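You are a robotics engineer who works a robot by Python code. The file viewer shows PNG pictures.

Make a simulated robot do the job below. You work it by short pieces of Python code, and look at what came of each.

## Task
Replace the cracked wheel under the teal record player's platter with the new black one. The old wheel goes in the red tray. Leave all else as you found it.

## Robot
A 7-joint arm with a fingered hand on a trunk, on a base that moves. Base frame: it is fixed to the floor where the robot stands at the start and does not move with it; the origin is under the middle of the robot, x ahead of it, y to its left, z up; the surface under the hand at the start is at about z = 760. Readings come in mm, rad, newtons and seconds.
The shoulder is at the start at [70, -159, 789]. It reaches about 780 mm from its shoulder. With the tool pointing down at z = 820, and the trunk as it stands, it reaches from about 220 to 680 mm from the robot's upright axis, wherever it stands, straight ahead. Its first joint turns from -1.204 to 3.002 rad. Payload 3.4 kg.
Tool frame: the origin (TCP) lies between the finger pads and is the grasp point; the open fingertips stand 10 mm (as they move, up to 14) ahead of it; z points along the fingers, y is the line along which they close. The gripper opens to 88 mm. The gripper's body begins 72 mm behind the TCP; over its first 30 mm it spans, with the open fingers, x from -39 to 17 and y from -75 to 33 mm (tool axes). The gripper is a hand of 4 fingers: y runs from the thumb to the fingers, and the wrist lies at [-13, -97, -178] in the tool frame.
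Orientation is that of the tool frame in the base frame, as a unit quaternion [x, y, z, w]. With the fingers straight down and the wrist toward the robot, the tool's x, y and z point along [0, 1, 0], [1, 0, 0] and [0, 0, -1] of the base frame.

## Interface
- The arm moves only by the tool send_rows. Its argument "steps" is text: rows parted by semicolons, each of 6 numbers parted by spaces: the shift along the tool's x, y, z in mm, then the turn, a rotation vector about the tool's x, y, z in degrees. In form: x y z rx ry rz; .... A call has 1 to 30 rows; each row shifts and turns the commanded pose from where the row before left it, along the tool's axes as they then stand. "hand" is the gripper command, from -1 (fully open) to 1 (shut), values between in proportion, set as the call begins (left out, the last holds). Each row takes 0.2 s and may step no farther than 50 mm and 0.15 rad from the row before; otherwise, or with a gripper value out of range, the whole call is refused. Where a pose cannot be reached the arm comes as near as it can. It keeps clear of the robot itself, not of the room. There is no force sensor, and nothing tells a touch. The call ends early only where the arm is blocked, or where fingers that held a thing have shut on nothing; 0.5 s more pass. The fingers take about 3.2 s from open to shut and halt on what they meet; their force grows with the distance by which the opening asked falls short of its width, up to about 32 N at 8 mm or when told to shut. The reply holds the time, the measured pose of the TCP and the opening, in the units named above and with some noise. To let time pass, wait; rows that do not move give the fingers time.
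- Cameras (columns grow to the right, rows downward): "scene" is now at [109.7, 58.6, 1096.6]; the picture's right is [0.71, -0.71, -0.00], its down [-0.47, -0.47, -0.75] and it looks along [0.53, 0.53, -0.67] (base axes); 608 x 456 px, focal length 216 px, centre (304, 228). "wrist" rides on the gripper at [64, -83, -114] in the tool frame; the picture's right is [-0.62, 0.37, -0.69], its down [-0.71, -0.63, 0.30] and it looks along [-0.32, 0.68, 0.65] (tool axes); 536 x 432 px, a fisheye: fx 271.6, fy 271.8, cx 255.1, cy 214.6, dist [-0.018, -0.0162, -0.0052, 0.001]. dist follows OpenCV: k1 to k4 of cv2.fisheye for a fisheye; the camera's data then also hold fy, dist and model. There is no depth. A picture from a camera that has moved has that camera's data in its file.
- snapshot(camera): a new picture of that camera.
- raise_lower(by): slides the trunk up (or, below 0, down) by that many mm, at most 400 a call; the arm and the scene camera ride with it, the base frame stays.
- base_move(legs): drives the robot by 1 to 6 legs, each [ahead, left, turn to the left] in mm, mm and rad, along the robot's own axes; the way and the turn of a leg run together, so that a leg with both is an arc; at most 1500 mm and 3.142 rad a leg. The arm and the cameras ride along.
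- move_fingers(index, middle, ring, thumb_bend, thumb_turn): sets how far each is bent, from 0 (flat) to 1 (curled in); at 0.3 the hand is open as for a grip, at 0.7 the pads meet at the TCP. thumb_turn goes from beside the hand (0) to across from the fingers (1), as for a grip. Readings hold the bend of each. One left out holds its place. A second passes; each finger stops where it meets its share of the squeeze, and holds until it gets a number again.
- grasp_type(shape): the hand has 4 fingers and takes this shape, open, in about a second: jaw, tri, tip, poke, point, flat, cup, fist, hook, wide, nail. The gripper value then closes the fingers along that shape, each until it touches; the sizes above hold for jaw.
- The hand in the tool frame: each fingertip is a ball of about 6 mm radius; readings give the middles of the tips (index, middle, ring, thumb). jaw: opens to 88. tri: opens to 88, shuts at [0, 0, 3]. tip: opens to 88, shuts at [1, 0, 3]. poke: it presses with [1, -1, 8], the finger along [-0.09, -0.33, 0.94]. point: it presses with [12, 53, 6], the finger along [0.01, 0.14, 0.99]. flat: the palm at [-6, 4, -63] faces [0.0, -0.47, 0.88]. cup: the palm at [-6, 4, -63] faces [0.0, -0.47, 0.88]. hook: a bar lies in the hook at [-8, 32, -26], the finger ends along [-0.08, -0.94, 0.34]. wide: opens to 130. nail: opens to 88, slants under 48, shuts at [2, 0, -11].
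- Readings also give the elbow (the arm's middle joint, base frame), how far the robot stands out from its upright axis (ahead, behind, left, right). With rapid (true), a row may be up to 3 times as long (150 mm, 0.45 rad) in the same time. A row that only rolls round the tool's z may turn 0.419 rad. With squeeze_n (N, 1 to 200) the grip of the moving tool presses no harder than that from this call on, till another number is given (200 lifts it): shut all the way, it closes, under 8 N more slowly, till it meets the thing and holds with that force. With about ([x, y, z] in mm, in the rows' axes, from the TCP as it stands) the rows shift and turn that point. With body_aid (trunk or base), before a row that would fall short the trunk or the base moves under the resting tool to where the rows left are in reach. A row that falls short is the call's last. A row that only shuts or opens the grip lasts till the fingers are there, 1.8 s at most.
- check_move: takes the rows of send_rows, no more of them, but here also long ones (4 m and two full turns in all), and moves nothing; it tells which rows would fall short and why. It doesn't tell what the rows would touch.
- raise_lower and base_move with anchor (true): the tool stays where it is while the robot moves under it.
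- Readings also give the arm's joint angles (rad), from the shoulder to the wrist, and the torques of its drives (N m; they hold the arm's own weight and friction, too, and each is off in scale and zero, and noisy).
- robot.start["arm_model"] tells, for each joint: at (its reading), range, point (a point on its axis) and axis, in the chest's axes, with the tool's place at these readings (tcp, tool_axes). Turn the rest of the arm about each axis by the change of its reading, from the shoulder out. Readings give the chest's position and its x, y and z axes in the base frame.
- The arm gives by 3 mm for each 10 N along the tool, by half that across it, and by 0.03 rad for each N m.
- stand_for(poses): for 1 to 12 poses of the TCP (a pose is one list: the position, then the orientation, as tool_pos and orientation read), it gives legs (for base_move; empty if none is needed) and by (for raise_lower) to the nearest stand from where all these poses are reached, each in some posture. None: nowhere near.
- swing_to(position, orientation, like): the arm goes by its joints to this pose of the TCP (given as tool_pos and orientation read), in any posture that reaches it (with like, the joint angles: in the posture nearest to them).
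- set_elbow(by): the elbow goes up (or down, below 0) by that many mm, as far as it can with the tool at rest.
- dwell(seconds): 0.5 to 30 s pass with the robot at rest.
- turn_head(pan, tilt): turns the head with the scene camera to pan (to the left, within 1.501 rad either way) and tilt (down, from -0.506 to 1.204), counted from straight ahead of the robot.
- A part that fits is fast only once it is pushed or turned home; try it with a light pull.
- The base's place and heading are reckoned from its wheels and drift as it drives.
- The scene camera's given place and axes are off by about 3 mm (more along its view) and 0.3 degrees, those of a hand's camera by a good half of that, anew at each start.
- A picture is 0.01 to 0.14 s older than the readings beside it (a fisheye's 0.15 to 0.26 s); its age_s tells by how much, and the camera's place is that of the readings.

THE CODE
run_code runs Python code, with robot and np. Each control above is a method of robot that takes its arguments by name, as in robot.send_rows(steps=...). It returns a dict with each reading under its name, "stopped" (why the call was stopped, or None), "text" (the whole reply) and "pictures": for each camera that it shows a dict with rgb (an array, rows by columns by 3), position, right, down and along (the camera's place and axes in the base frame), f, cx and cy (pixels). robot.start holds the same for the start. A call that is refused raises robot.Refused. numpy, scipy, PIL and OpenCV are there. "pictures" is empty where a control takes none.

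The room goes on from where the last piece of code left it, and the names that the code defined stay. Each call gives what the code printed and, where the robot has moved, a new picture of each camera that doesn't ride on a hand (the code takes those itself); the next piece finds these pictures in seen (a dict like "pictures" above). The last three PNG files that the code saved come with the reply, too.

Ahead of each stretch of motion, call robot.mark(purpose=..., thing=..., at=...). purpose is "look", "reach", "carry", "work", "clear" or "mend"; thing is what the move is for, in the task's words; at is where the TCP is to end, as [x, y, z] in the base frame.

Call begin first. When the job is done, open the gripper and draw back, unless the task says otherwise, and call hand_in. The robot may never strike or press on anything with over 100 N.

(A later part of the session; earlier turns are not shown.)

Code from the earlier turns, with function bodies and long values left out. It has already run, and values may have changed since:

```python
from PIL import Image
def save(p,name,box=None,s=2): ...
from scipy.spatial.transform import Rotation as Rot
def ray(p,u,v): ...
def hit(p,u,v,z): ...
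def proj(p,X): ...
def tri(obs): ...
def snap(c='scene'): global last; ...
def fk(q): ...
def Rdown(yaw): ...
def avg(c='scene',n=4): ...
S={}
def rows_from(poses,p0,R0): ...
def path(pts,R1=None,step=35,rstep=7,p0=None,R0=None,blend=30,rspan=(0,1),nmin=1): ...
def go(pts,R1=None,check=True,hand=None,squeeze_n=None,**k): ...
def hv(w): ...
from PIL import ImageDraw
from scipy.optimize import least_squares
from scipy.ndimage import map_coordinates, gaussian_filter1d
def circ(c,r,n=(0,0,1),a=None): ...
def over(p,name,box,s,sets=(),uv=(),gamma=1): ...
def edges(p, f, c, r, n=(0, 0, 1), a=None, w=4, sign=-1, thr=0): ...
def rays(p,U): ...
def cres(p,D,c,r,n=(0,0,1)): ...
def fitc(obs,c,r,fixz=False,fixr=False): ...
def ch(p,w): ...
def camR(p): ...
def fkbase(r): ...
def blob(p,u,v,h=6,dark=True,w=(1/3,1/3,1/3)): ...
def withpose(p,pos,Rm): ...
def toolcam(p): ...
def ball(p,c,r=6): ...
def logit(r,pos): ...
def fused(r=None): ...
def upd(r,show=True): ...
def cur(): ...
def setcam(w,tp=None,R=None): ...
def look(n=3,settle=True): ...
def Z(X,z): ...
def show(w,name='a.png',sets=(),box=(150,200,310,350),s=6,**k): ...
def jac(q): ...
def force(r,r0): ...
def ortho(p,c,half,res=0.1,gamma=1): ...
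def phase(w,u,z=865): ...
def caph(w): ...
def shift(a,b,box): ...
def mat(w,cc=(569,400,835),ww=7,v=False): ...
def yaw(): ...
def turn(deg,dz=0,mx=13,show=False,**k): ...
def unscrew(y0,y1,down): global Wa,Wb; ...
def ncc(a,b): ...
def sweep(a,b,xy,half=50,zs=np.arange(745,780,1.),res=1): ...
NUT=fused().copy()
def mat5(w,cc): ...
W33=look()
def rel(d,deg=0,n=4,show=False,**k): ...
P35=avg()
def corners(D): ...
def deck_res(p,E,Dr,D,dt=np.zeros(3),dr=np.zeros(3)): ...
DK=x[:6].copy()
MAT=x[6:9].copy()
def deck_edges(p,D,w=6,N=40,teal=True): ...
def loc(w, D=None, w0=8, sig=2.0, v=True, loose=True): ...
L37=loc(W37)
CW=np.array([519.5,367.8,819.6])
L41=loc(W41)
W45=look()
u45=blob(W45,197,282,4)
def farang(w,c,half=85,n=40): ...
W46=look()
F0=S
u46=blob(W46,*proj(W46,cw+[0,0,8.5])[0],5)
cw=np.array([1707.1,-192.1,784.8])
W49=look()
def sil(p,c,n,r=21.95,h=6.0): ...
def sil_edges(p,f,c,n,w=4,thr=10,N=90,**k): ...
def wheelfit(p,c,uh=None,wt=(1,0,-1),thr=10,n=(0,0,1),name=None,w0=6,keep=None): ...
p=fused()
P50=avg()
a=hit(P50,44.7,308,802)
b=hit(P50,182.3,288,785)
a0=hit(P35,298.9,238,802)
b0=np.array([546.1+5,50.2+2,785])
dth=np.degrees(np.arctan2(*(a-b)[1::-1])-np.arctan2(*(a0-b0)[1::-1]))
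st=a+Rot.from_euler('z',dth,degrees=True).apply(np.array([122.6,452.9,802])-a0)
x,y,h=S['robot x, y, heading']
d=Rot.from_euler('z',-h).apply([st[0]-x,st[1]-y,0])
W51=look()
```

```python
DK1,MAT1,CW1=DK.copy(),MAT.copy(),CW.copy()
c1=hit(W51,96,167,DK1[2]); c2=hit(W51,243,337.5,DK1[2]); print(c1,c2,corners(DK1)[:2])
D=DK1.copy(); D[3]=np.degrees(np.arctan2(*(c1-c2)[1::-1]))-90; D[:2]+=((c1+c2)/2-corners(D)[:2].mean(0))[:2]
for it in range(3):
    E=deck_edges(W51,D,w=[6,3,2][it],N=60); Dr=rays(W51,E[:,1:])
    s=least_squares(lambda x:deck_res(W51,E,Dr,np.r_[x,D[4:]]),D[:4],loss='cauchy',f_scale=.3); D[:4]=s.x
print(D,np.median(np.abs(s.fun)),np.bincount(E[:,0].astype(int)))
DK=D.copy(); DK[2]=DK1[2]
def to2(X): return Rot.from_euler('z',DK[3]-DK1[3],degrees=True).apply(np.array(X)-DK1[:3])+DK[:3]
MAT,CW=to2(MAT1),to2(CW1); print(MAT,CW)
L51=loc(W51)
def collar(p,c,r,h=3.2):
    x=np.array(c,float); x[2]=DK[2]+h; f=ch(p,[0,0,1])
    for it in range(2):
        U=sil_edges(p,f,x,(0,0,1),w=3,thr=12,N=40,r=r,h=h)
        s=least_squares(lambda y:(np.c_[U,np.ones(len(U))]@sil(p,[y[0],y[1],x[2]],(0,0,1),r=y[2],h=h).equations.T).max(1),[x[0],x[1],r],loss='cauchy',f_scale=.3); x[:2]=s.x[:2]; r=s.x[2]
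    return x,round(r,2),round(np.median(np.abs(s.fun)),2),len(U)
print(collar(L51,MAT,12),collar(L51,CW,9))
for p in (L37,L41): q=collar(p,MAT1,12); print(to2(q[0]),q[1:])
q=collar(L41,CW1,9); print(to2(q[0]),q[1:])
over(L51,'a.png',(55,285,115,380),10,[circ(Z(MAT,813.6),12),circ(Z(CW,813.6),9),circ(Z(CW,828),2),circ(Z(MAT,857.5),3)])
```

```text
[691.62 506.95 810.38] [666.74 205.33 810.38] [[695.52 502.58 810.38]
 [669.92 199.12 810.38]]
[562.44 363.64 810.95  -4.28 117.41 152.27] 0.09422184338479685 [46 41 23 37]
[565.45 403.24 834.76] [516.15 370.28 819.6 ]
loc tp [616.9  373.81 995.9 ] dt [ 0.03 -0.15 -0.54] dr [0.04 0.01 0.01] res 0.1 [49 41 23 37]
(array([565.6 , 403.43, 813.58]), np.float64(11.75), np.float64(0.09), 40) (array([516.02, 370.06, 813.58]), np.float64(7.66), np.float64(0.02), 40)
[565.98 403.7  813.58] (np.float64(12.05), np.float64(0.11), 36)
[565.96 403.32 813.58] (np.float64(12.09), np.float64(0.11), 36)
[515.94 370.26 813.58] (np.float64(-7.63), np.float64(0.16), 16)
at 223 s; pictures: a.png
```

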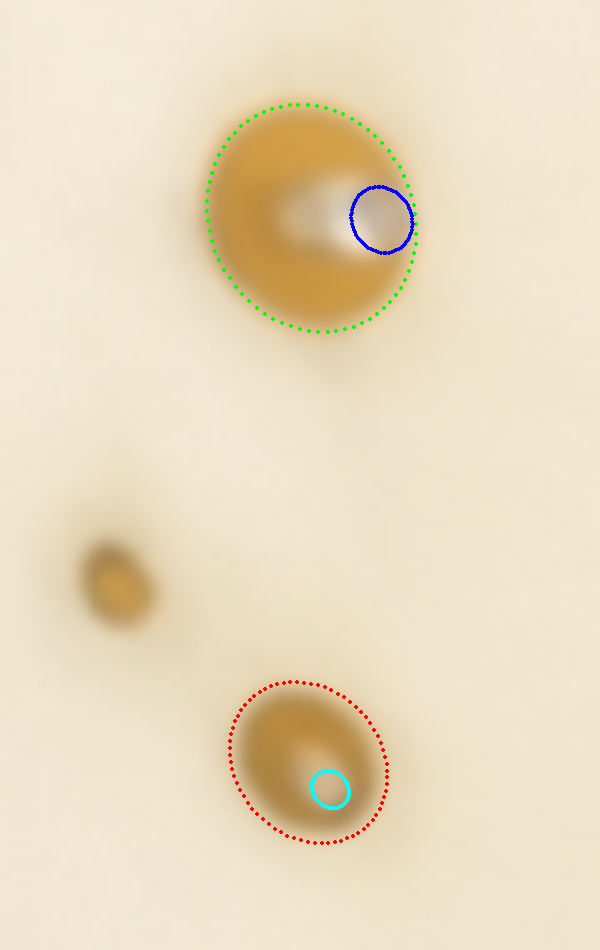

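```python
CW=np.array([516.05,370.2,819.6]); MAT=np.array([565.6,403.35,834.76])
robot.mark(purpose='carry',thing="new black wheel onto its pin",at=[520,370,829])
tgt=Z(CW,843)-Rdown(0).apply([-0.16,-3.8,9.7])
r=go([tgt+[0,0,45],tgt],Rdown(0),step=28)
W52=look(); L52=loc(W52); F0=S
uh=blob(W52,233.6,272.5,3,w=(1,0,0)); print(uh)
c52,n52=wheelfit(L52,L52['tp']+L52['R'].apply([-0.16,-3.8,9.7]),wt=(.5,.5,0),thr=18)
c52,n52=wheelfit(L52,c52,uh,wt=(.5,.5,0),thr=18,name='a.png')
print('bottom centre',c52-6*n52,'err',(c52-6*n52-CW)[:2]); print(collar(L52,MAT,12))
```

```text
check: every row is in reach
fingertips at the last pose, as now bent (base frame): [[525.0, 378.0, 849.0], [525.0, 364.0, 849.0], [517.0, 349.0, 907.0], [506.0, 371.0, 850.0]]
stop None | t 225.2 pos [519.2, 371.9, 853.1] rot [0.16, -0.32, 0.16] w 7.2 
  tips [[7.6, 3.6, 3.1], [-7.4, 4.2, 3.2], [-21.9, -3.0, -55.0], [0.0, -14.5, 2.9]] bend [0.71, 0.71, 1.0, 0.62, 1.0] 
  q [2.131, 0.859, 0.75, 2.459, -2.36, -1.117, 1.829] tau [8.61, -1.59, 4.35, -0.23, -0.37, -0.18, 0.02]
  fused [519.03 371.45 853.23]
look at [518.64 371.32 853.2 ] rot [ 0.14 -0.16  0.24] w 6.7
loc tp [519.34 370.47 852.12] dt [ 0.71 -0.85 -1.08] dr [0.08 0.12 0.13] res 0.09 [39  8 42 56]
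[234.23 273.47]
wheel [515.94 369.96 841.89] in tool [-0.52 -3.42 10.22] lean [-1.89 -0.72] lean tool [-0.48 -1.86] res 0.1 62
wheel [516.06 369.86 841.6 ] in tool [-0.63 -3.3  10.51] lean [-2.29 -1.15] lean tool [-0.92 -2.26] res 0.1 62
bottom centre [516.3  369.98 835.61] err [ 0.25 -0.22]
(array([565.94, 403.7 , 813.58]), np.float64(12.06), np.float64(0.09), 35)
at 226 s; pictures: scene, a.png
```

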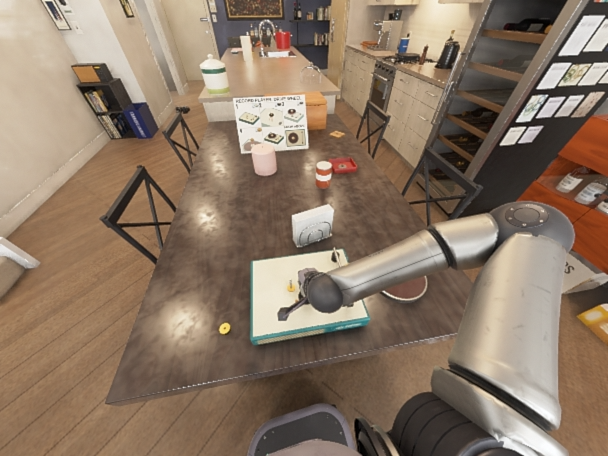

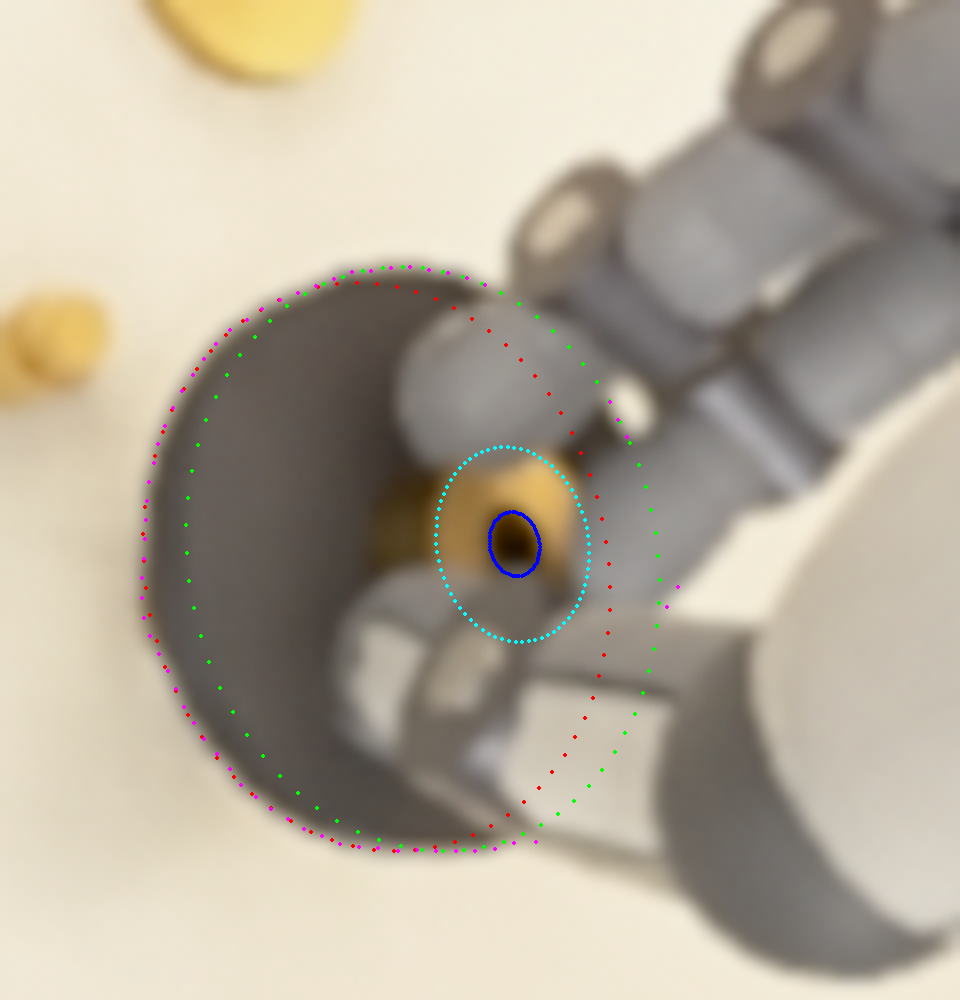

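```python
rel((0,0,-10.5),n=7); print(fused(),force(S,F0))
W53=look(); L53=loc(W53); print(force(S,F0))
c53,n53=wheelfit(L53,L53['tp']+L53['R'].apply([-0.4,-3.6,10]),blob(W53,234,273,3,w=(1,0,0)),wt=(.5,.5,0),thr=14,name='a.png')
print('bottom centre',c53-6*n53,'err',(c53-6*n53-CW)[:2])
```

```text
[519.12 372.33 842.74] [ 0.04  1.1  -1.26 -0.07 -0.1  -0.05]
look at [519.13 372.33 842.68] rot [ 0.12 -0.15  0.22] w 6.0
loc tp [519.55 371.08 842.01] dt [ 0.42 -1.25 -0.68] dr [0.16 0.31 0.2 ] res 0.1 [38 23 40 56]
[-1.06  0.14 -0.06 -0.01 -0.08 -0.01]
wheel [515.44 370.69 832.21] in tool [-0.41 -4.08  9.81] lean [0.55 3.18] lean tool [3.44 0.41] res 0.1 64
bottom centre [515.38 370.35 826.22] err [-0.67  0.15]
at 228 s; pictures: scene, a.png
```

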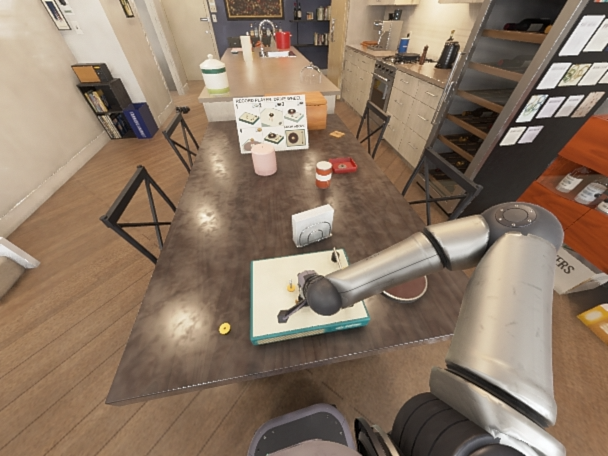

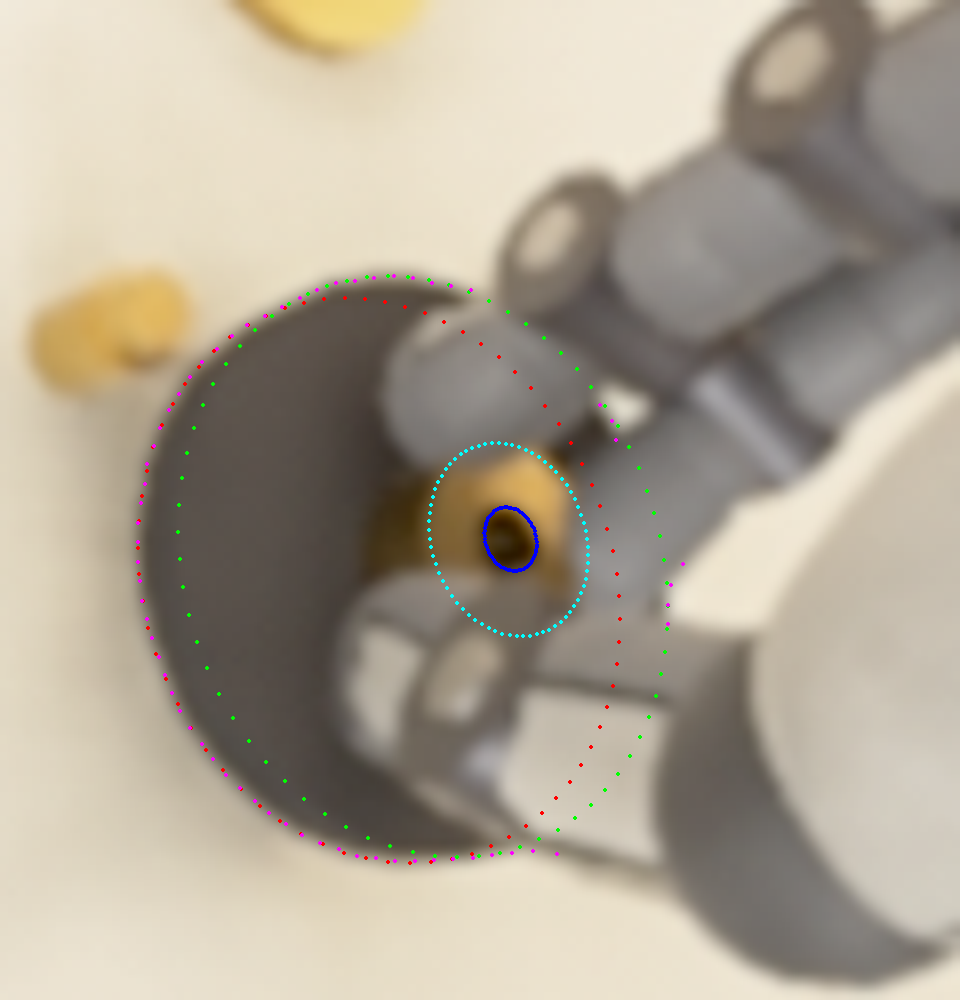

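```python
rel((0.3,-0.7,-5),n=5); print(fused(),force(S,F0))
W54=look(); L54=loc(W54); print(force(S,F0))
c54,n54=wheelfit(L54,L54['tp']+L54['R'].apply([-0.4,-3.6,10]),blob(W54,234,273,3,w=(1,0,0)),wt=(.5,.5,0),thr=12,name='a.png')
print('bottom centre',c54-6*n54,'err',(c54-6*n54-CW)[:2])
```

```text
[520.05 370.48 838.03] [-0.97  0.53 -1.94 -0.01 -0.11 -0.01]
look at [519.62 370.27 837.53] rot [ 0.14 -0.18  0.21] w 5.8
loc tp [520.08 369.68 836.86] dt [ 0.46 -0.59 -0.67] dr [0.11 0.24 0.18] res 0.1 [37 27 38 56]
[-1.74  0.88 -0.68 -0.03 -0.08 -0.03]
wheel [516.43 369.44 826.61] in tool [-0.26 -3.64 10.25] lean [-1.44  0.11] lean tool [ 0.38 -1.5 ] res 0.09 63
bottom centre [516.58 369.43 820.61] err [ 0.53 -0.77]
at 230 s; pictures: scene, a.png
```

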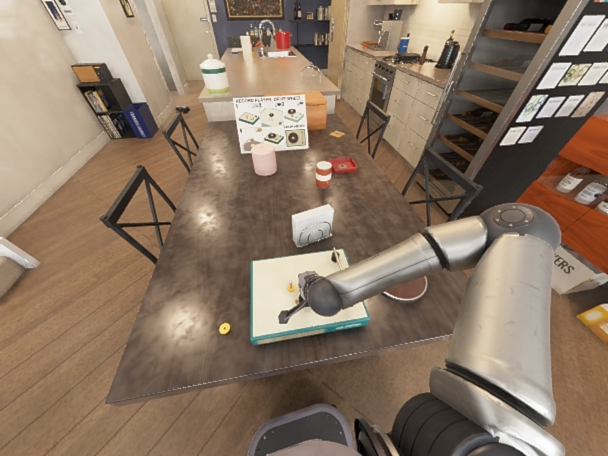

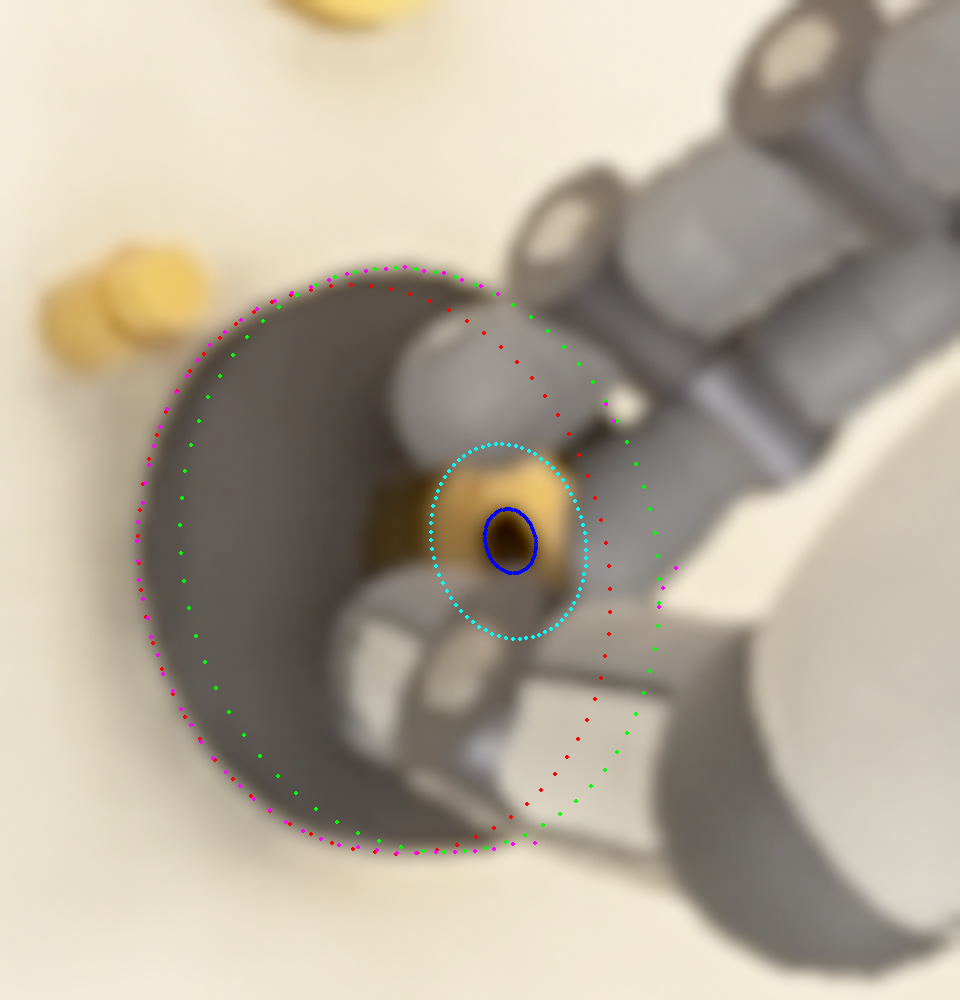

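```python
robot.mark(purpose='work',thing="new black wheel onto its pin",at=[520,370,828])
rel((0,0.2,-10.5),n=7); print(fused(),force(S,F0))
W55=look(); L55=loc(W55); print(force(S,F0))
c55,n55=wheelfit(L55,L55['tp']+L55['R'].apply([-0.4,-3.6,9.5]),None,wt=(.5,.5,0),thr=12,name='a.png')
print('err',c55-CW)
```

```text
[520.31 370.08 829.51] [-0.17 -0.62 -5.58  0.02 -0.11  0.06]
look at [520.63 369.82 829.48] rot [ 0.11 -0.26  0.32] w 5.3
loc tp [520.63 369.7  828.38] dt [-0.   -0.12 -1.1 ] dr [0.21 0.26 0.1 ] res 0.07 [34 27 36 56]
[-0.88 -1.01 -4.45  0.01 -0.08  0.02]
wheel [516.38 369.84 819.07] in tool [ 0.12 -4.25  9.31] lean [-0.65  0.55] lean tool [ 0.88 -0.63] res 0.09 64
err [ 0.33 -0.36 -0.53]
at 232 s; pictures: scene, a.png
```

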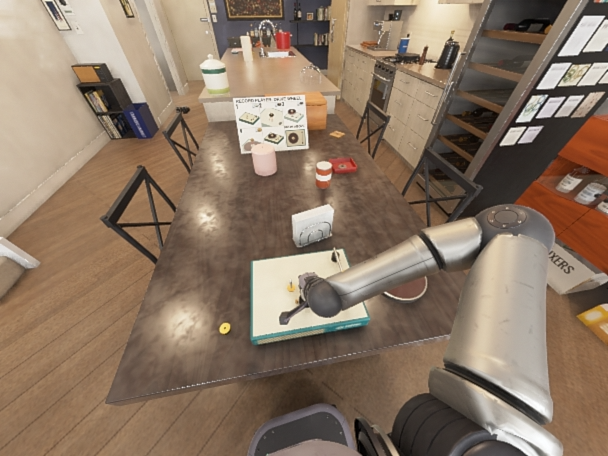

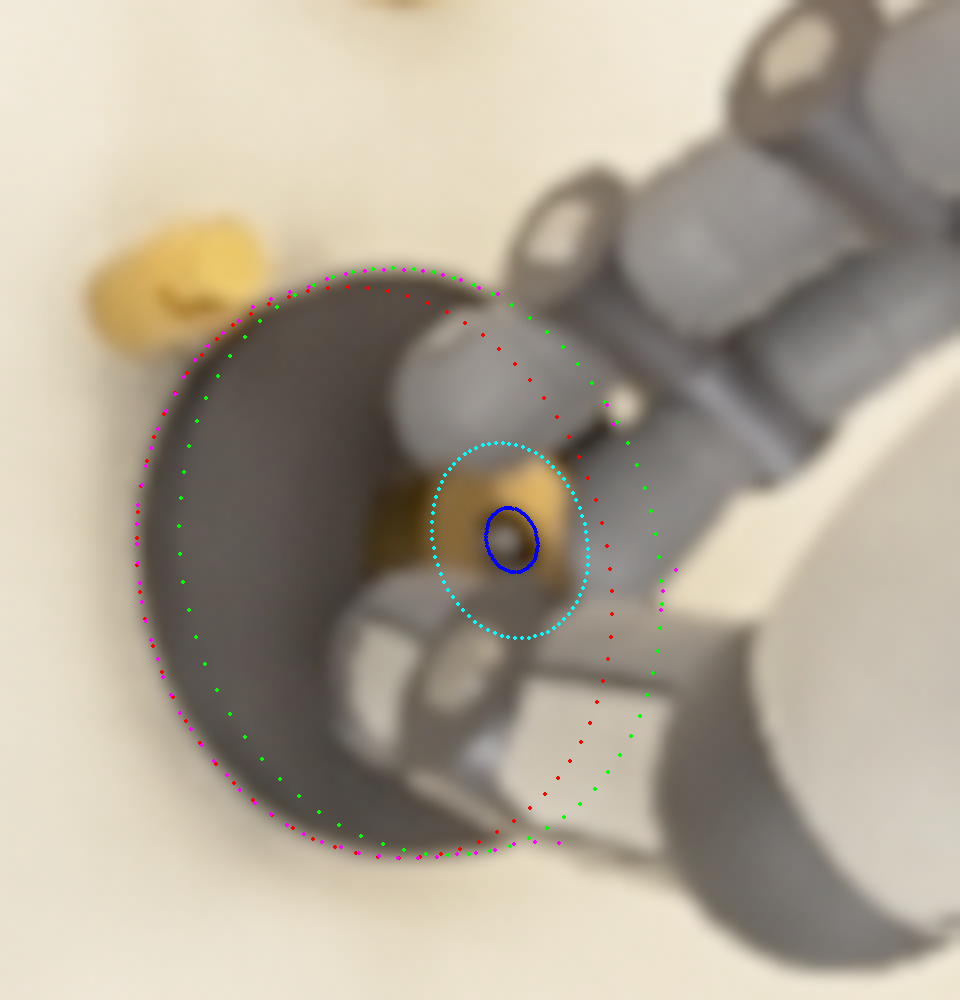

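```python
rel((0,0,-3),n=3); upd(robot.dwell(seconds=0.5),False); print(fused(),force(S,F0),S['width'])
robot.mark(purpose='clear',thing="new black wheel",at=[520,370,858])
rel((0,0,4.5),n=2)
upd(robot.send_rows(steps='0 0 -0.3 0 0 0; 0 0 -0.5 0 0 0; 0 0 -0.7 0 0 0; 0 0 -2 0 0 0; 0 0 -6 0 0 0; 0 0 -10 0 0 0; 0 0 -8 0 0 0',hand=hv(56)),False)
W56=look(); L56=loc(W56)
c56,n56=wheelfit(L56,CW,None,wt=(.5,.5,0),thr=12); print(c56-CW)
a=ortho(L56,Z(CW,828.2),32,0.12); b=ortho(L37,Z(CW1,828.2),32,0.12); im=Image.fromarray(np.hstack([a,b])); d=ImageDraw.Draw(im); n=a.shape[0]
for k in (0,1): d.ellipse([k*n+n/2-58,n/2-58,k*n+n/2+58,n/2+58],outline='lime')
im.save('a.png')
```

```text
[520.07 369.66 829.4 ] [ -1.23   2.1  -10.43  -0.03  -0.08  -0.02] 5.1
look at [520.83 370.5  855.04] rot [ 0.13 -0.15  0.19] w 54.9
loc tp [521.34 369.89 855.54] dt [ 0.52 -0.61  0.5 ] dr [0.09 0.32 0.21] res 0.08 [37  6 40 56]
wheel [516.37 369.85 819.43] in tool [-0.14 -4.87 36.12] lean [ 0.97 -0.97] lean tool [-0.76  0.79] res 0.09 84
[ 0.32 -0.35 -0.17]
at 238 s; pictures: scene, a.png
```

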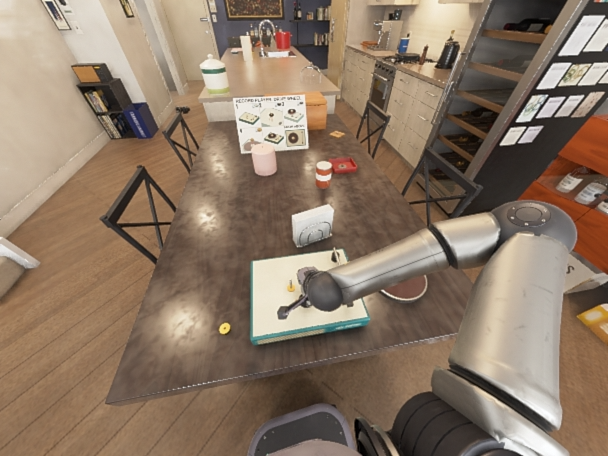

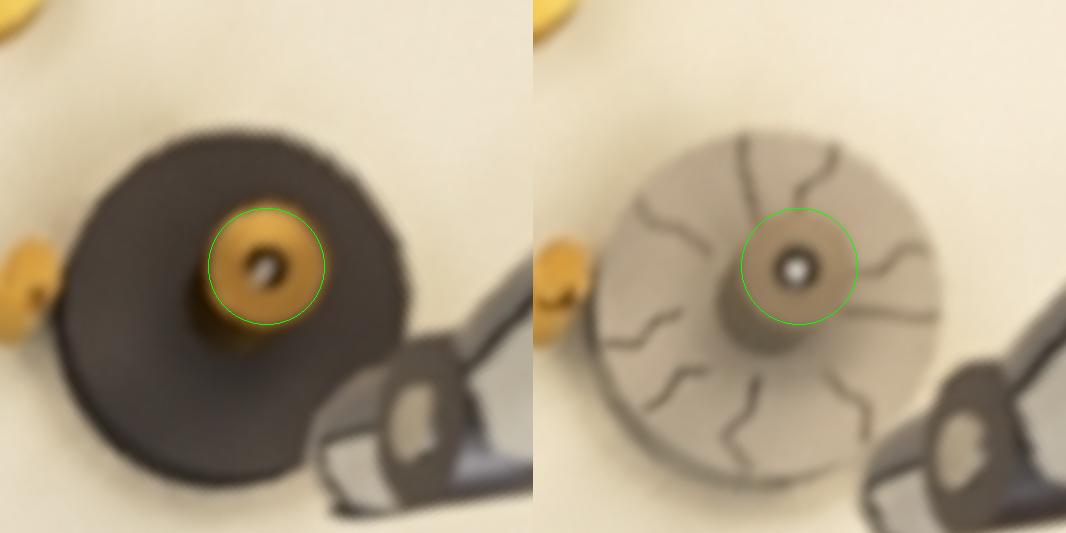

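```python
pl=to2([546.1,50.2,782]); print(pl)
robot.mark(purpose='reach',thing="platter",at=[float(x) for x in pl+[0,0,11]])
p=fused()
r=go([(p[0],p[1]-10,905),(pl[0],pl[1]+20,900),pl+[0,0,70],pl+[0,0,35]],Rdown(30),blend=45,hand=hv(56))
W57=look(); c57,n57=mat5(W57,pl); print(mat(W57,pl)); show(W57)
```

```text
[545.73  52.95 782.  ]
check: every row is in reach
fingertips at the last pose, as now bent (base frame): [[570.0, 76.0, 814.0], [577.0, 64.0, 815.0], [549.0, 32.0, 865.0], [514.0, 35.0, 816.0]]
stop None | t 242.1 pos [544.2, 52.3, 816.9] rot [-0.33, 0.34, 29.59] w 54.9 
  tips [[6.6, 33.7, 3.6], [-8.2, 34.0, 2.9], [-22.0, -5.8, -46.5], [0.3, -34.1, 2.2]] bend [0.45, 0.45, 0.95, 0.46, 0.99] 
  q [2.606, 1.89, 0.506, 1.681, -1.477, -1.012, -0.665] tau [5.45, -9.06, 5.51, 1.27, 0.19, 0.09, 0.07]
  fused [545.21  52.72 817.24]
look at [544.2   52.54 816.11] rot [-0.4   0.3  29.57] w 54.9
platter [546.69  52.82 780.59] rel tcp [  2.49   0.28 -35.52] lean deg [ 0.22 -0.06] res 0.09 60
[546.7   52.83 780.47]
at 243 s; pictures: scene, a.png
```

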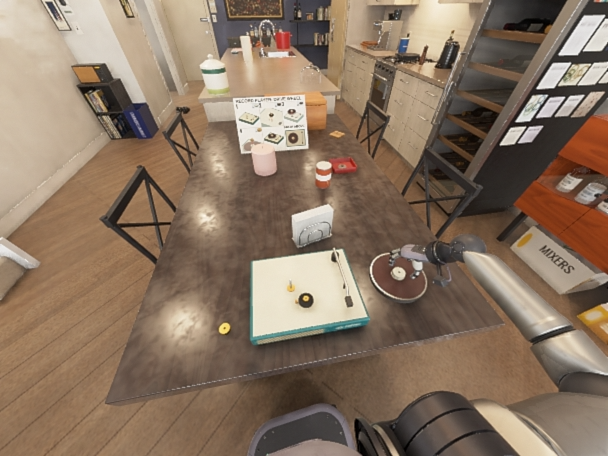

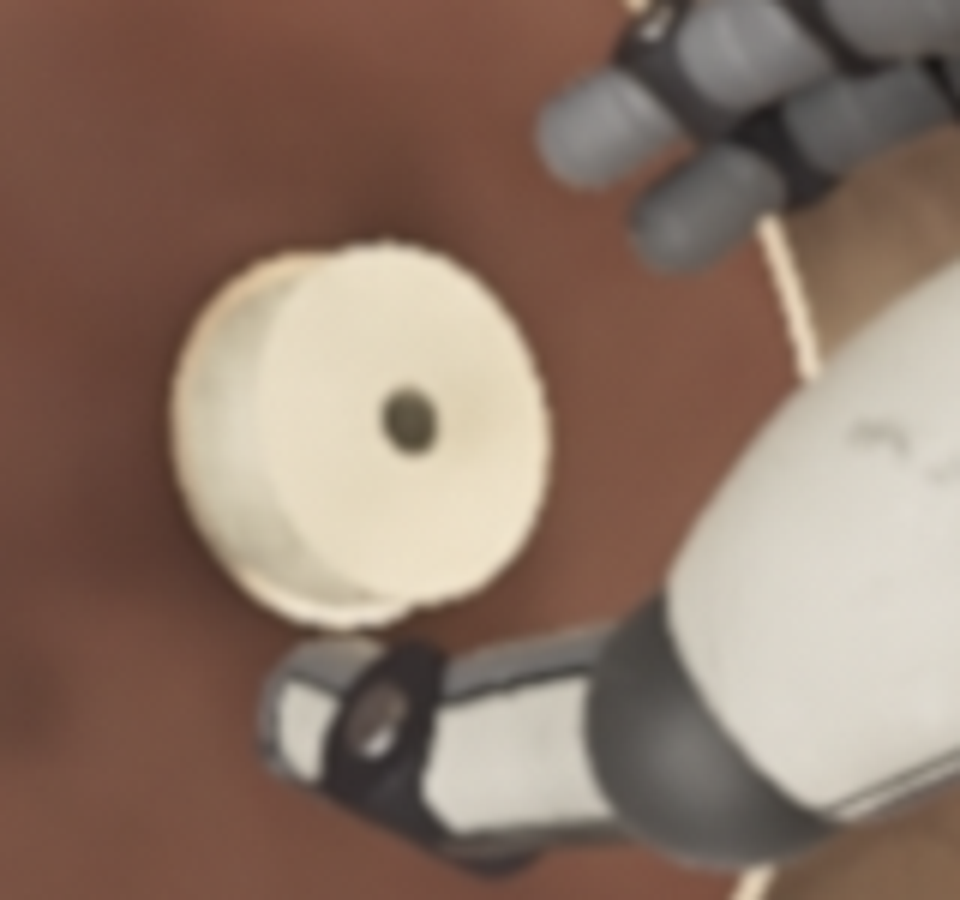

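```python
r=go([c57+[0.3,0.3,10.8]],Rdown(30),check=False,step=10)
W58=look(); c58,n58=mat5(W58,c57); F0=S
d=c58-W58['tp']+[0,0,10.7]; print(d)
assert np.abs(d).max()<3
st=path([fused()+d+[0.3,0.3,0]],Rdown(30),nmin=2) if np.abs(d).max()>0.8 else '0 0 0 0 0 0'
upd(robot.send_rows(steps=st+'; 0 0 0 0 0 0'*3,hand=1,squeeze_n=15))
W59=look(); mat5(W59,c57); print(S['fingertips'],force(S,F0)); show(W59)
```

```text
stop None | t 243.9 pos [546.2, 54.1, 792.7] rot [0.06, -0.1, 30.15] w 54.9 
  tips [[6.6, 33.7, 3.6], [-8.2, 34.0, 2.9], [-22.0, -5.8, -46.5], [0.3, -34.1, 2.2]] bend [0.45, 0.45, 0.95, 0.46, 0.99] 
  q [2.615, 1.859, 0.401, 1.639, -1.417, -0.922, -0.721] tau [4.67, -10.11, 5.89, 1.41, 0.34, 0.25, -0.03]
  fused [545.79  54.08 792.45]
look at [545.96  53.29 792.69] rot [ 0.03 -0.15 30.14] w 54.9
platter [546.17  52.34 780.64] rel tcp [  0.21  -0.95 -12.05] lean deg [ 0.17 -0.06] res 0.11 58
[ 0.21 -0.95 -1.35]
stop None | t 246.0 pos [546.7, 52.3, 791.9] rot [0.06, -0.1, 30.15] w 29.8 
  tips [[8.1, 20.3, 3.5], [-6.8, 19.6, 2.9], [-21.0, -5.8, -49.4], [0.1, -21.8, 1.7]] bend [0.57, 0.57, 0.97, 0.55, 1.0] 
  q [2.623, 1.85, 0.382, 1.628, -1.407, -0.911, -0.728] tau [5.06, -9.21, 5.68, 1.05, 0.35, 0.0, -0.01]
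  fused [547.1   52.05 790.83]
look at [547.69  51.82 791.59] rot [ 0.07 -0.15 30.13] w 28.0
platter [545.52  51.42 781.51] rel tcp [ -2.18  -0.4  -10.08] lean deg [ 0.22 -0.07] res 0.12 59
[[8.6, 20.1, 3.5], [-7.3, 20.1, 4.3], [-20.3, -6.4, -52.0], [0.6, -23.1, 3.1]] [-1.26  0.09 -0.25  0.02 -0.02  0.  ]
at 247 s; pictures: scene, a.png
```

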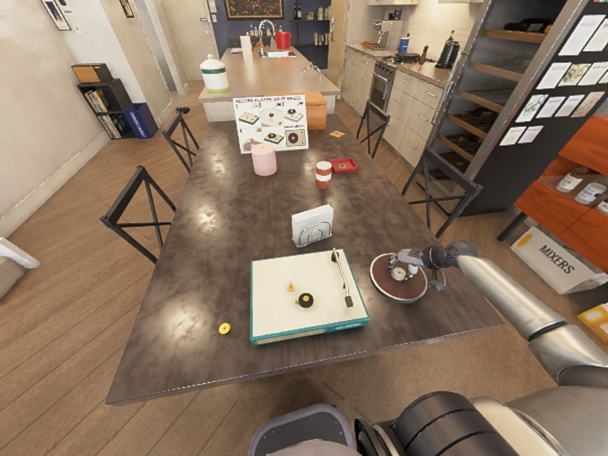

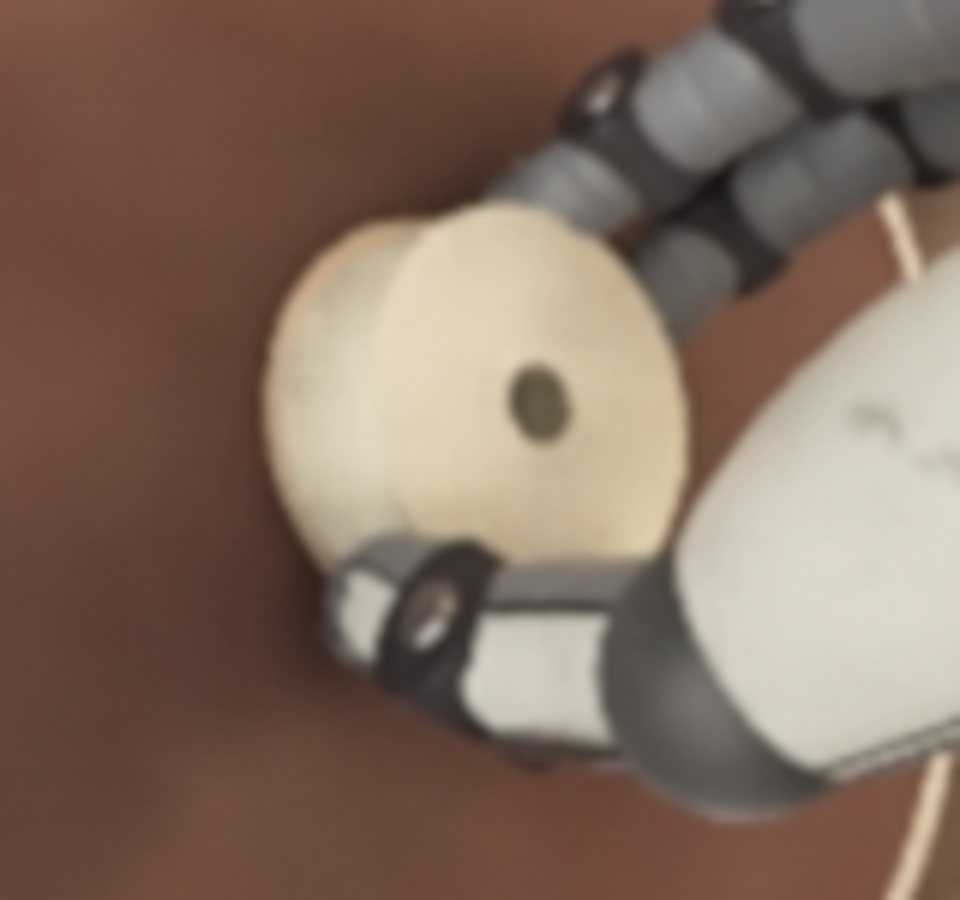

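```python
robot.mark(purpose='carry',thing="platter onto the spindle",at=[567,404,846])
p=fused(); t=Z(MAT,898)+[1.6,1.2,0]
r=go([(p[0],p[1],915),(555,200,928),Z(t,928),t],Rdown(55),blend=40,step=28,rspan=(0.15,0.85))
W60=look(); L60=loc(W60); F0=S; c60,n60=mat5(L60,L60['tp']+[-1.6,-1,-10.5]); b=c60-21.5*n60; print('bottom',b,'err',(b-MAT)[:2])
over(L60,'a.png',(0,0,536,432),2,[circ(c60,84.1,n60)],uv=[L60['E'][:,1:]])
L33=loc(W33,DK1); c_,n_=mat5(L33,L33['tp']+[-1,-1,-11]); print('ref on spindle',c_-MAT1)
```

```text
check: every row is in reach
fingertips at the last pose, as now bent (base frame): [[572.0, 427.0, 895.0], [585.0, 418.0, 894.0], [581.0, 389.0, 950.0], [555.0, 388.0, 895.0]]
stop None | t 251.8 pos [567.7, 407.0, 896.5] rot [0.07, 0.14, 54.98] w 27.2 
  tips [[7.4, 20.0, 3.4], [-7.6, 19.6, 3.5], [-21.3, -3.1, -54.6], [-1.0, -22.3, 2.1]] bend [0.57, 0.58, 1.0, 0.56, 1.0] 
  q [2.316, 0.799, 0.651, 2.101, -1.325, -0.417, 0.084] tau [12.16, -2.68, 5.72, -1.56, 0.0, 0.72, 0.07]
  fused [567.56 406.48 897.49]
look at [567.58 405.99 897.52] rot [ 0.06  0.15 55.02] w 26.7
loc tp [567.67 406.91 896.75] dt [ 0.1   0.93 -0.77] dr [0.01 0.01 0.08] res 0.03 [10  0 42 16]
platter [565.45 405.7  886.09] rel tcp [ -2.22  -1.21 -10.66] lean deg [ 1.91 -0.24] res 0.08 59
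bottom [564.73 405.79 864.59] err [-0.87  2.44]
loc tp [569.82 401.49 858.98] dt [ 0.86  0.66 -0.18] dr [-0.01  0.19  0.  ] res 0.1 [17  0 40 29]
platter [568.73 400.49 847.94] rel tcp [ -1.09  -1.   -11.03] lean deg [ 0.2 -0.1] res 0.08 58
ref on spindle [-0.38  0.2  13.18]
at 252 s; pictures: scene, a.png
```

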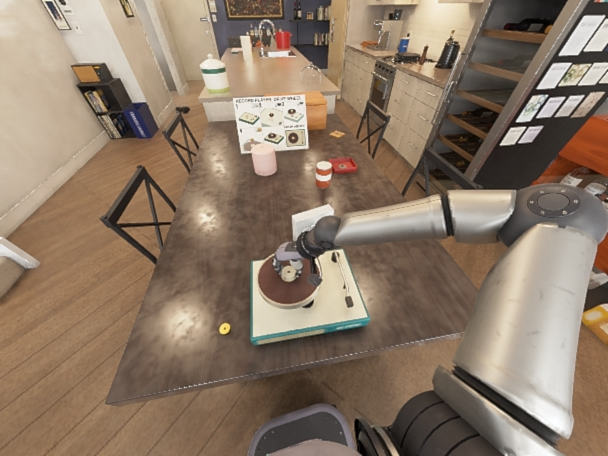

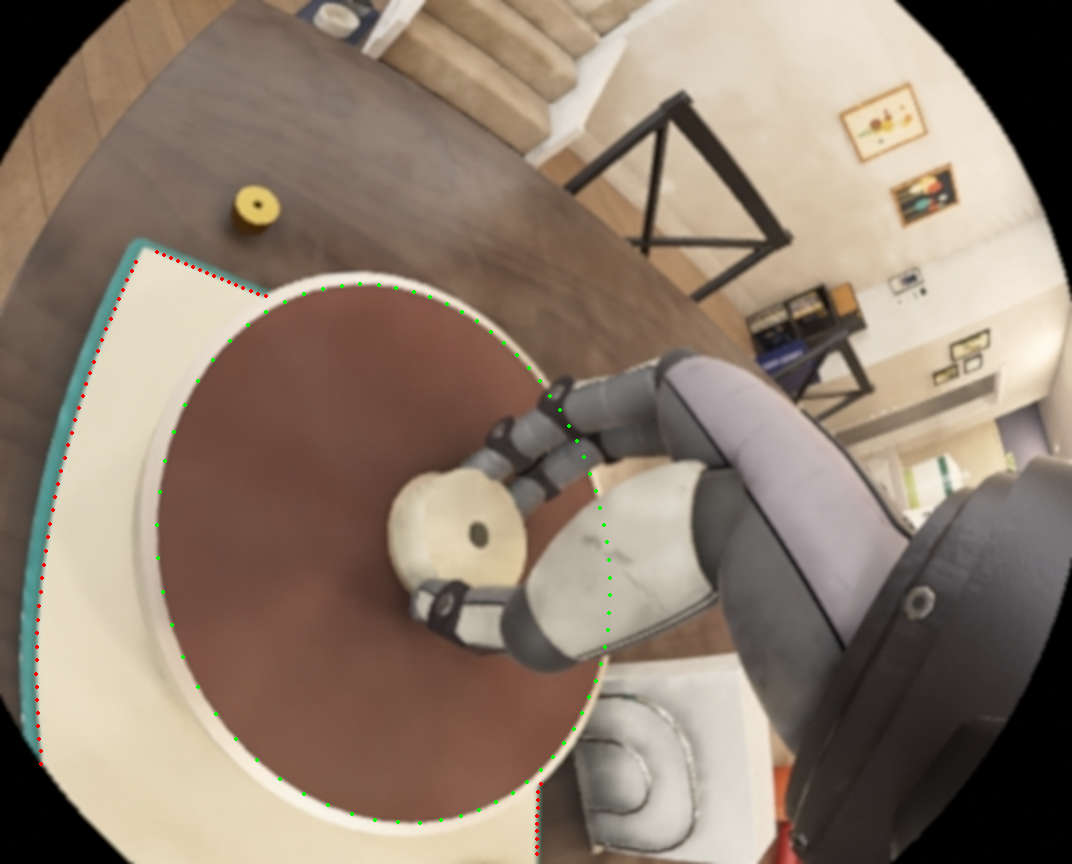

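```python
def align(L,b,n,target,nrow=4,gain=1):
    ax=np.cross(n/np.linalg.norm(n),[0,0,1.]); Rr=Rot.from_rotvec(ax*gain)
    p1=np.array(target)+Rr.apply(L['tp']-b)
    return upd(robot.send_rows(steps=path([p1],Rr*L['R'],p0=L['tp'],R0=L['R'],nmin=nrow)),False)
def pcheck():
    global Lp,cp,np_,bp
    w=look(); Lp=loc(w); cp,np_=mat5(Lp,Lp['tp']+[-2,-1,-10.5]); bp=cp-21.5*np_; print('bottom',bp,'err',(bp-MAT)[:2],'F',force(S,F0)[:3])
align(L60,b,n60,Z(MAT,859.5)+[-0.15,0.1,0]); pcheck()
```

```text
look at [567.45 403.59 892.14] rot [-1.68 -0.83 55.05] w 26.7
loc tp [567.84 404.61 891.91] dt [ 0.4   1.02 -0.23] dr [ 0.01  0.01 -0.01] res 0.09 [10  0 41 17]
platter [565.61 403.66 881.23] rel tcp [ -2.23  -0.94 -10.68] lean deg [ 0.04 -0.1 ] res 0.1 58
bottom [565.6  403.7  859.73] err [-0.    0.35] F [ 0.63  0.98 -1.32]
at 254 s; pictures: scene
```

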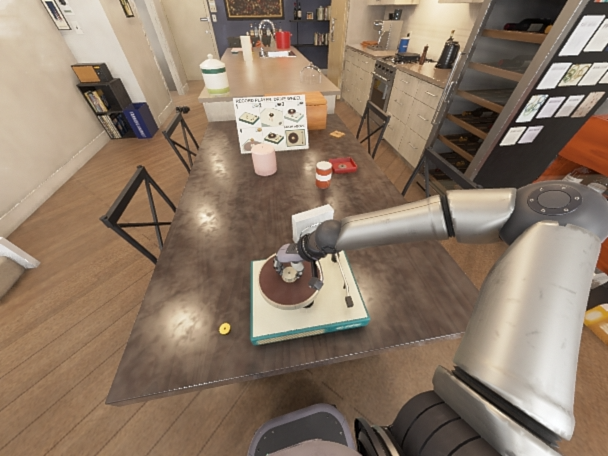

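```python
rel((0,-0.25,-8),n=6); pcheck()
```

```text
look at [567.43 403.17 884.61] rot [-1.66 -0.81 55.04] w 26.6
loc tp [567.73 403.54 884.14] dt [ 0.3   0.37 -0.47] dr [-0.    0.03 -0.01] res 0.09 [11  0 41 19]
platter [565.34 402.7  873.37] rel tcp [ -2.39  -0.84 -10.77] lean deg [-0.26  0.05] res 0.1 58
bottom [565.44 402.68 851.87] err [-0.16 -0.67] F [-0.01  0.78 -0.76]
at 256 s; pictures: scene
```

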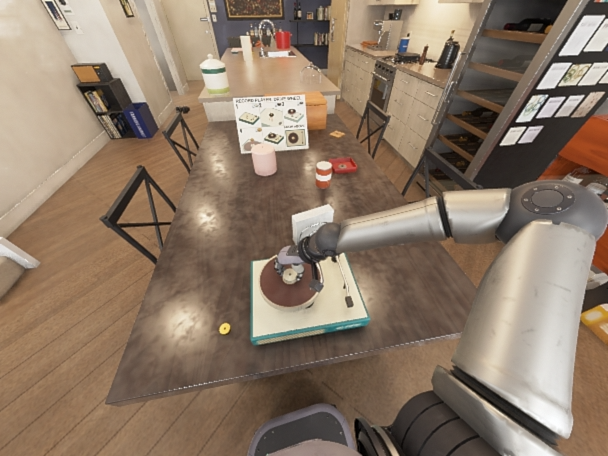

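```python
rel((0,0.3,-10),n=5); f=force(S,F0); print(fused(),f)
if f[2]>-5:
    rel((0,0,-19),n=7); pcheck(); show(Lp)
```

```text
[567.93 403.31 875.34] [ 1.65  1.63 -3.02 -0.05 -0.02 -0.04]
look at [567.17 403.99 855.31] rot [-1.71 -0.8  55.06] w 26.7
loc tp [566.95 404.58 855.28] dt [-0.23  0.59 -0.03] dr [-0.02  0.14 -0.01] res 0.09 [18  0 38 35]
platter [565.02 403.47 844.49] rel tcp [ -1.93  -1.11 -10.79] lean deg [-0.28  0.5 ] res 0.1 58
bottom [565.12 403.29 822.99] err [-0.48 -0.06] F [-0.44  0.18 -0.56]
at 260 s; pictures: scene, a.png
```

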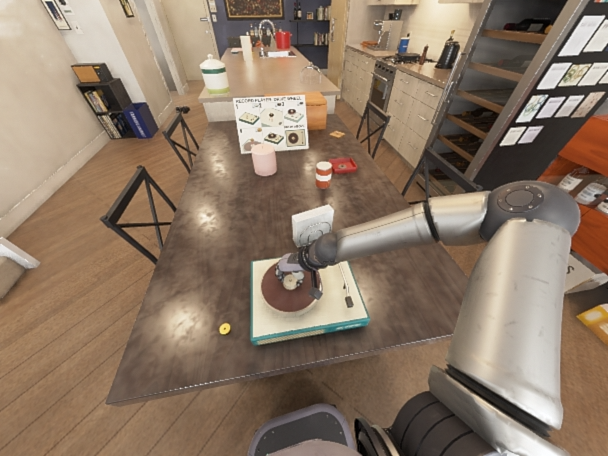

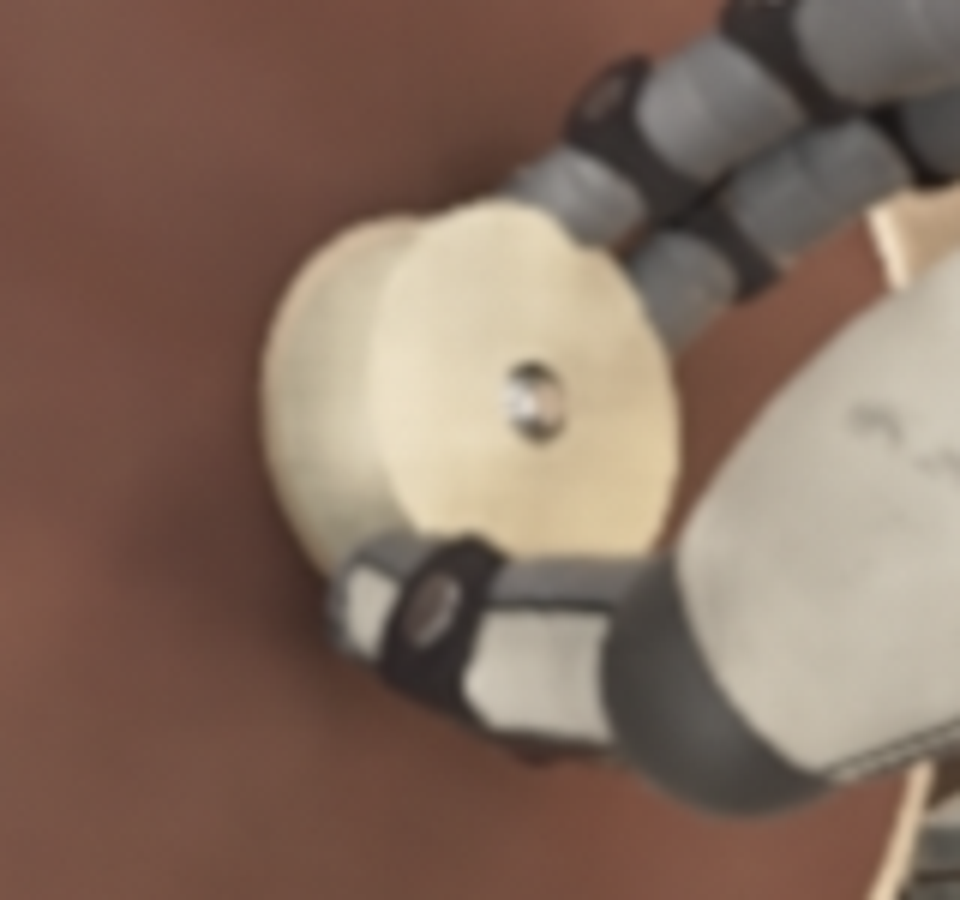

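```python
robot.mark(purpose='work',thing="platter onto the spindle",at=[567,404,845])
rel((0.1,-0.3,-13.5),n=8); pcheck(); print('height vs. original',cp[2]-MAT[2]); show(Lp)
```

```text
look at [567.48 403.1  844.2 ] rot [-1.81 -0.87 54.86] w 26.7
loc tp [567.12 403.62 844.99] dt [-0.36  0.52  0.79] dr [0.15 0.18 0.15] res 0.1 [23  0 37 60]
platter [565.38 402.5  834.93] rel tcp [ -1.75  -1.12 -10.06] lean deg [ 0.22 -0.14] res 0.11 58
bottom [565.3  402.55 813.43] err [-0.3 -0.8] F [-1.74  0.54 -6.96]
height vs. original 0.16960638496789215
at 263 s; pictures: scene, a.png
```

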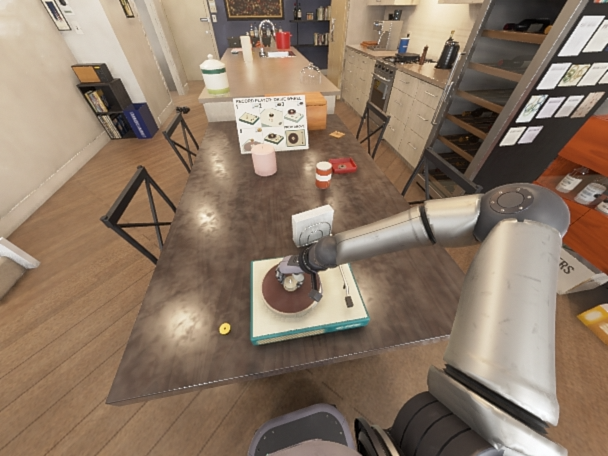

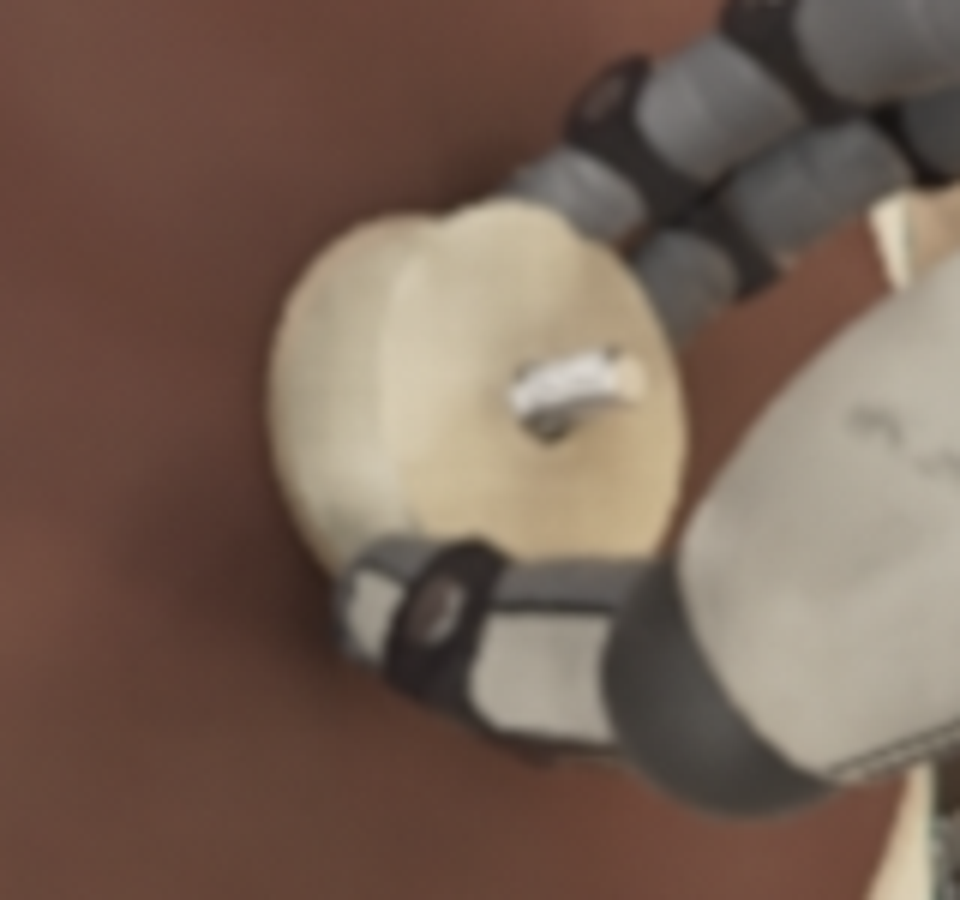

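```python
nt=hit(L60,*blob(L60,128.5,102.5,3),776.3); print(nt,to2(NUT))
robot.mark(purpose='clear',thing="platter",at=[567,403,850])
upd(robot.send_rows(steps='0 0 -1.5 0 0 0; 0 0 -1.5 0 0 0; 0 0 -0.5 0 0 0; 0 0 -0.5 0 0 0',hand=hv(54)),False); print(S['width'])
robot.mark(purpose='reach',thing="brass nut of the platter",at=[float(nt[0]),float(nt[1]),771])
p=fused()
r=go([(p[0],p[1],895),(520,570,885),Z(nt,835),Z(nt,800)],Rdown(75),blend=35,rspan=(0.15,0.85))
W61=look(); u61=blob(W61,*proj(W61,nt)[0],8); print(u61,hit(W61,*u61,776.3)); save(W61,'a.png'); show(W61,'b.png',[circ(hit(W61,*u61,776.3),14)])
```

```text
[509.76 603.47 776.3 ] [507.32 602.6  770.94]
55.0
check: every row is in reach
fingertips at the last pose, as now bent (base frame): [[512.0, 637.0, 796.0], [525.0, 634.0, 797.0], [529.0, 592.0, 847.0], [501.0, 571.0, 797.0]]
stop None | t 267.6 pos [508.5, 604.5, 799.4] rot [-0.26, 0.2, 75.07] w 55.0 
  tips [[8.3, 33.6, 3.9], [-7.8, 32.8, 2.4], [-21.1, -5.3, -46.3], [-0.1, -34.0, 3.5]] bend [0.45, 0.45, 0.95, 0.45, 0.99] 
  q [1.946, 0.134, 0.826, 1.876, -1.925, -0.234, 0.738] tau [11.55, 1.66, 4.22, -1.62, 0.09, 0.31, -0.04]
  fused [508.35 605.   801.01]
look at [509.06 604.34 799.73] rot [-0.21  0.21 75.03] w 55.0
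[213.95 276.82] [509.67 601.73 776.3 ]
at 268 s; pictures: scene, a.png, b.png
```

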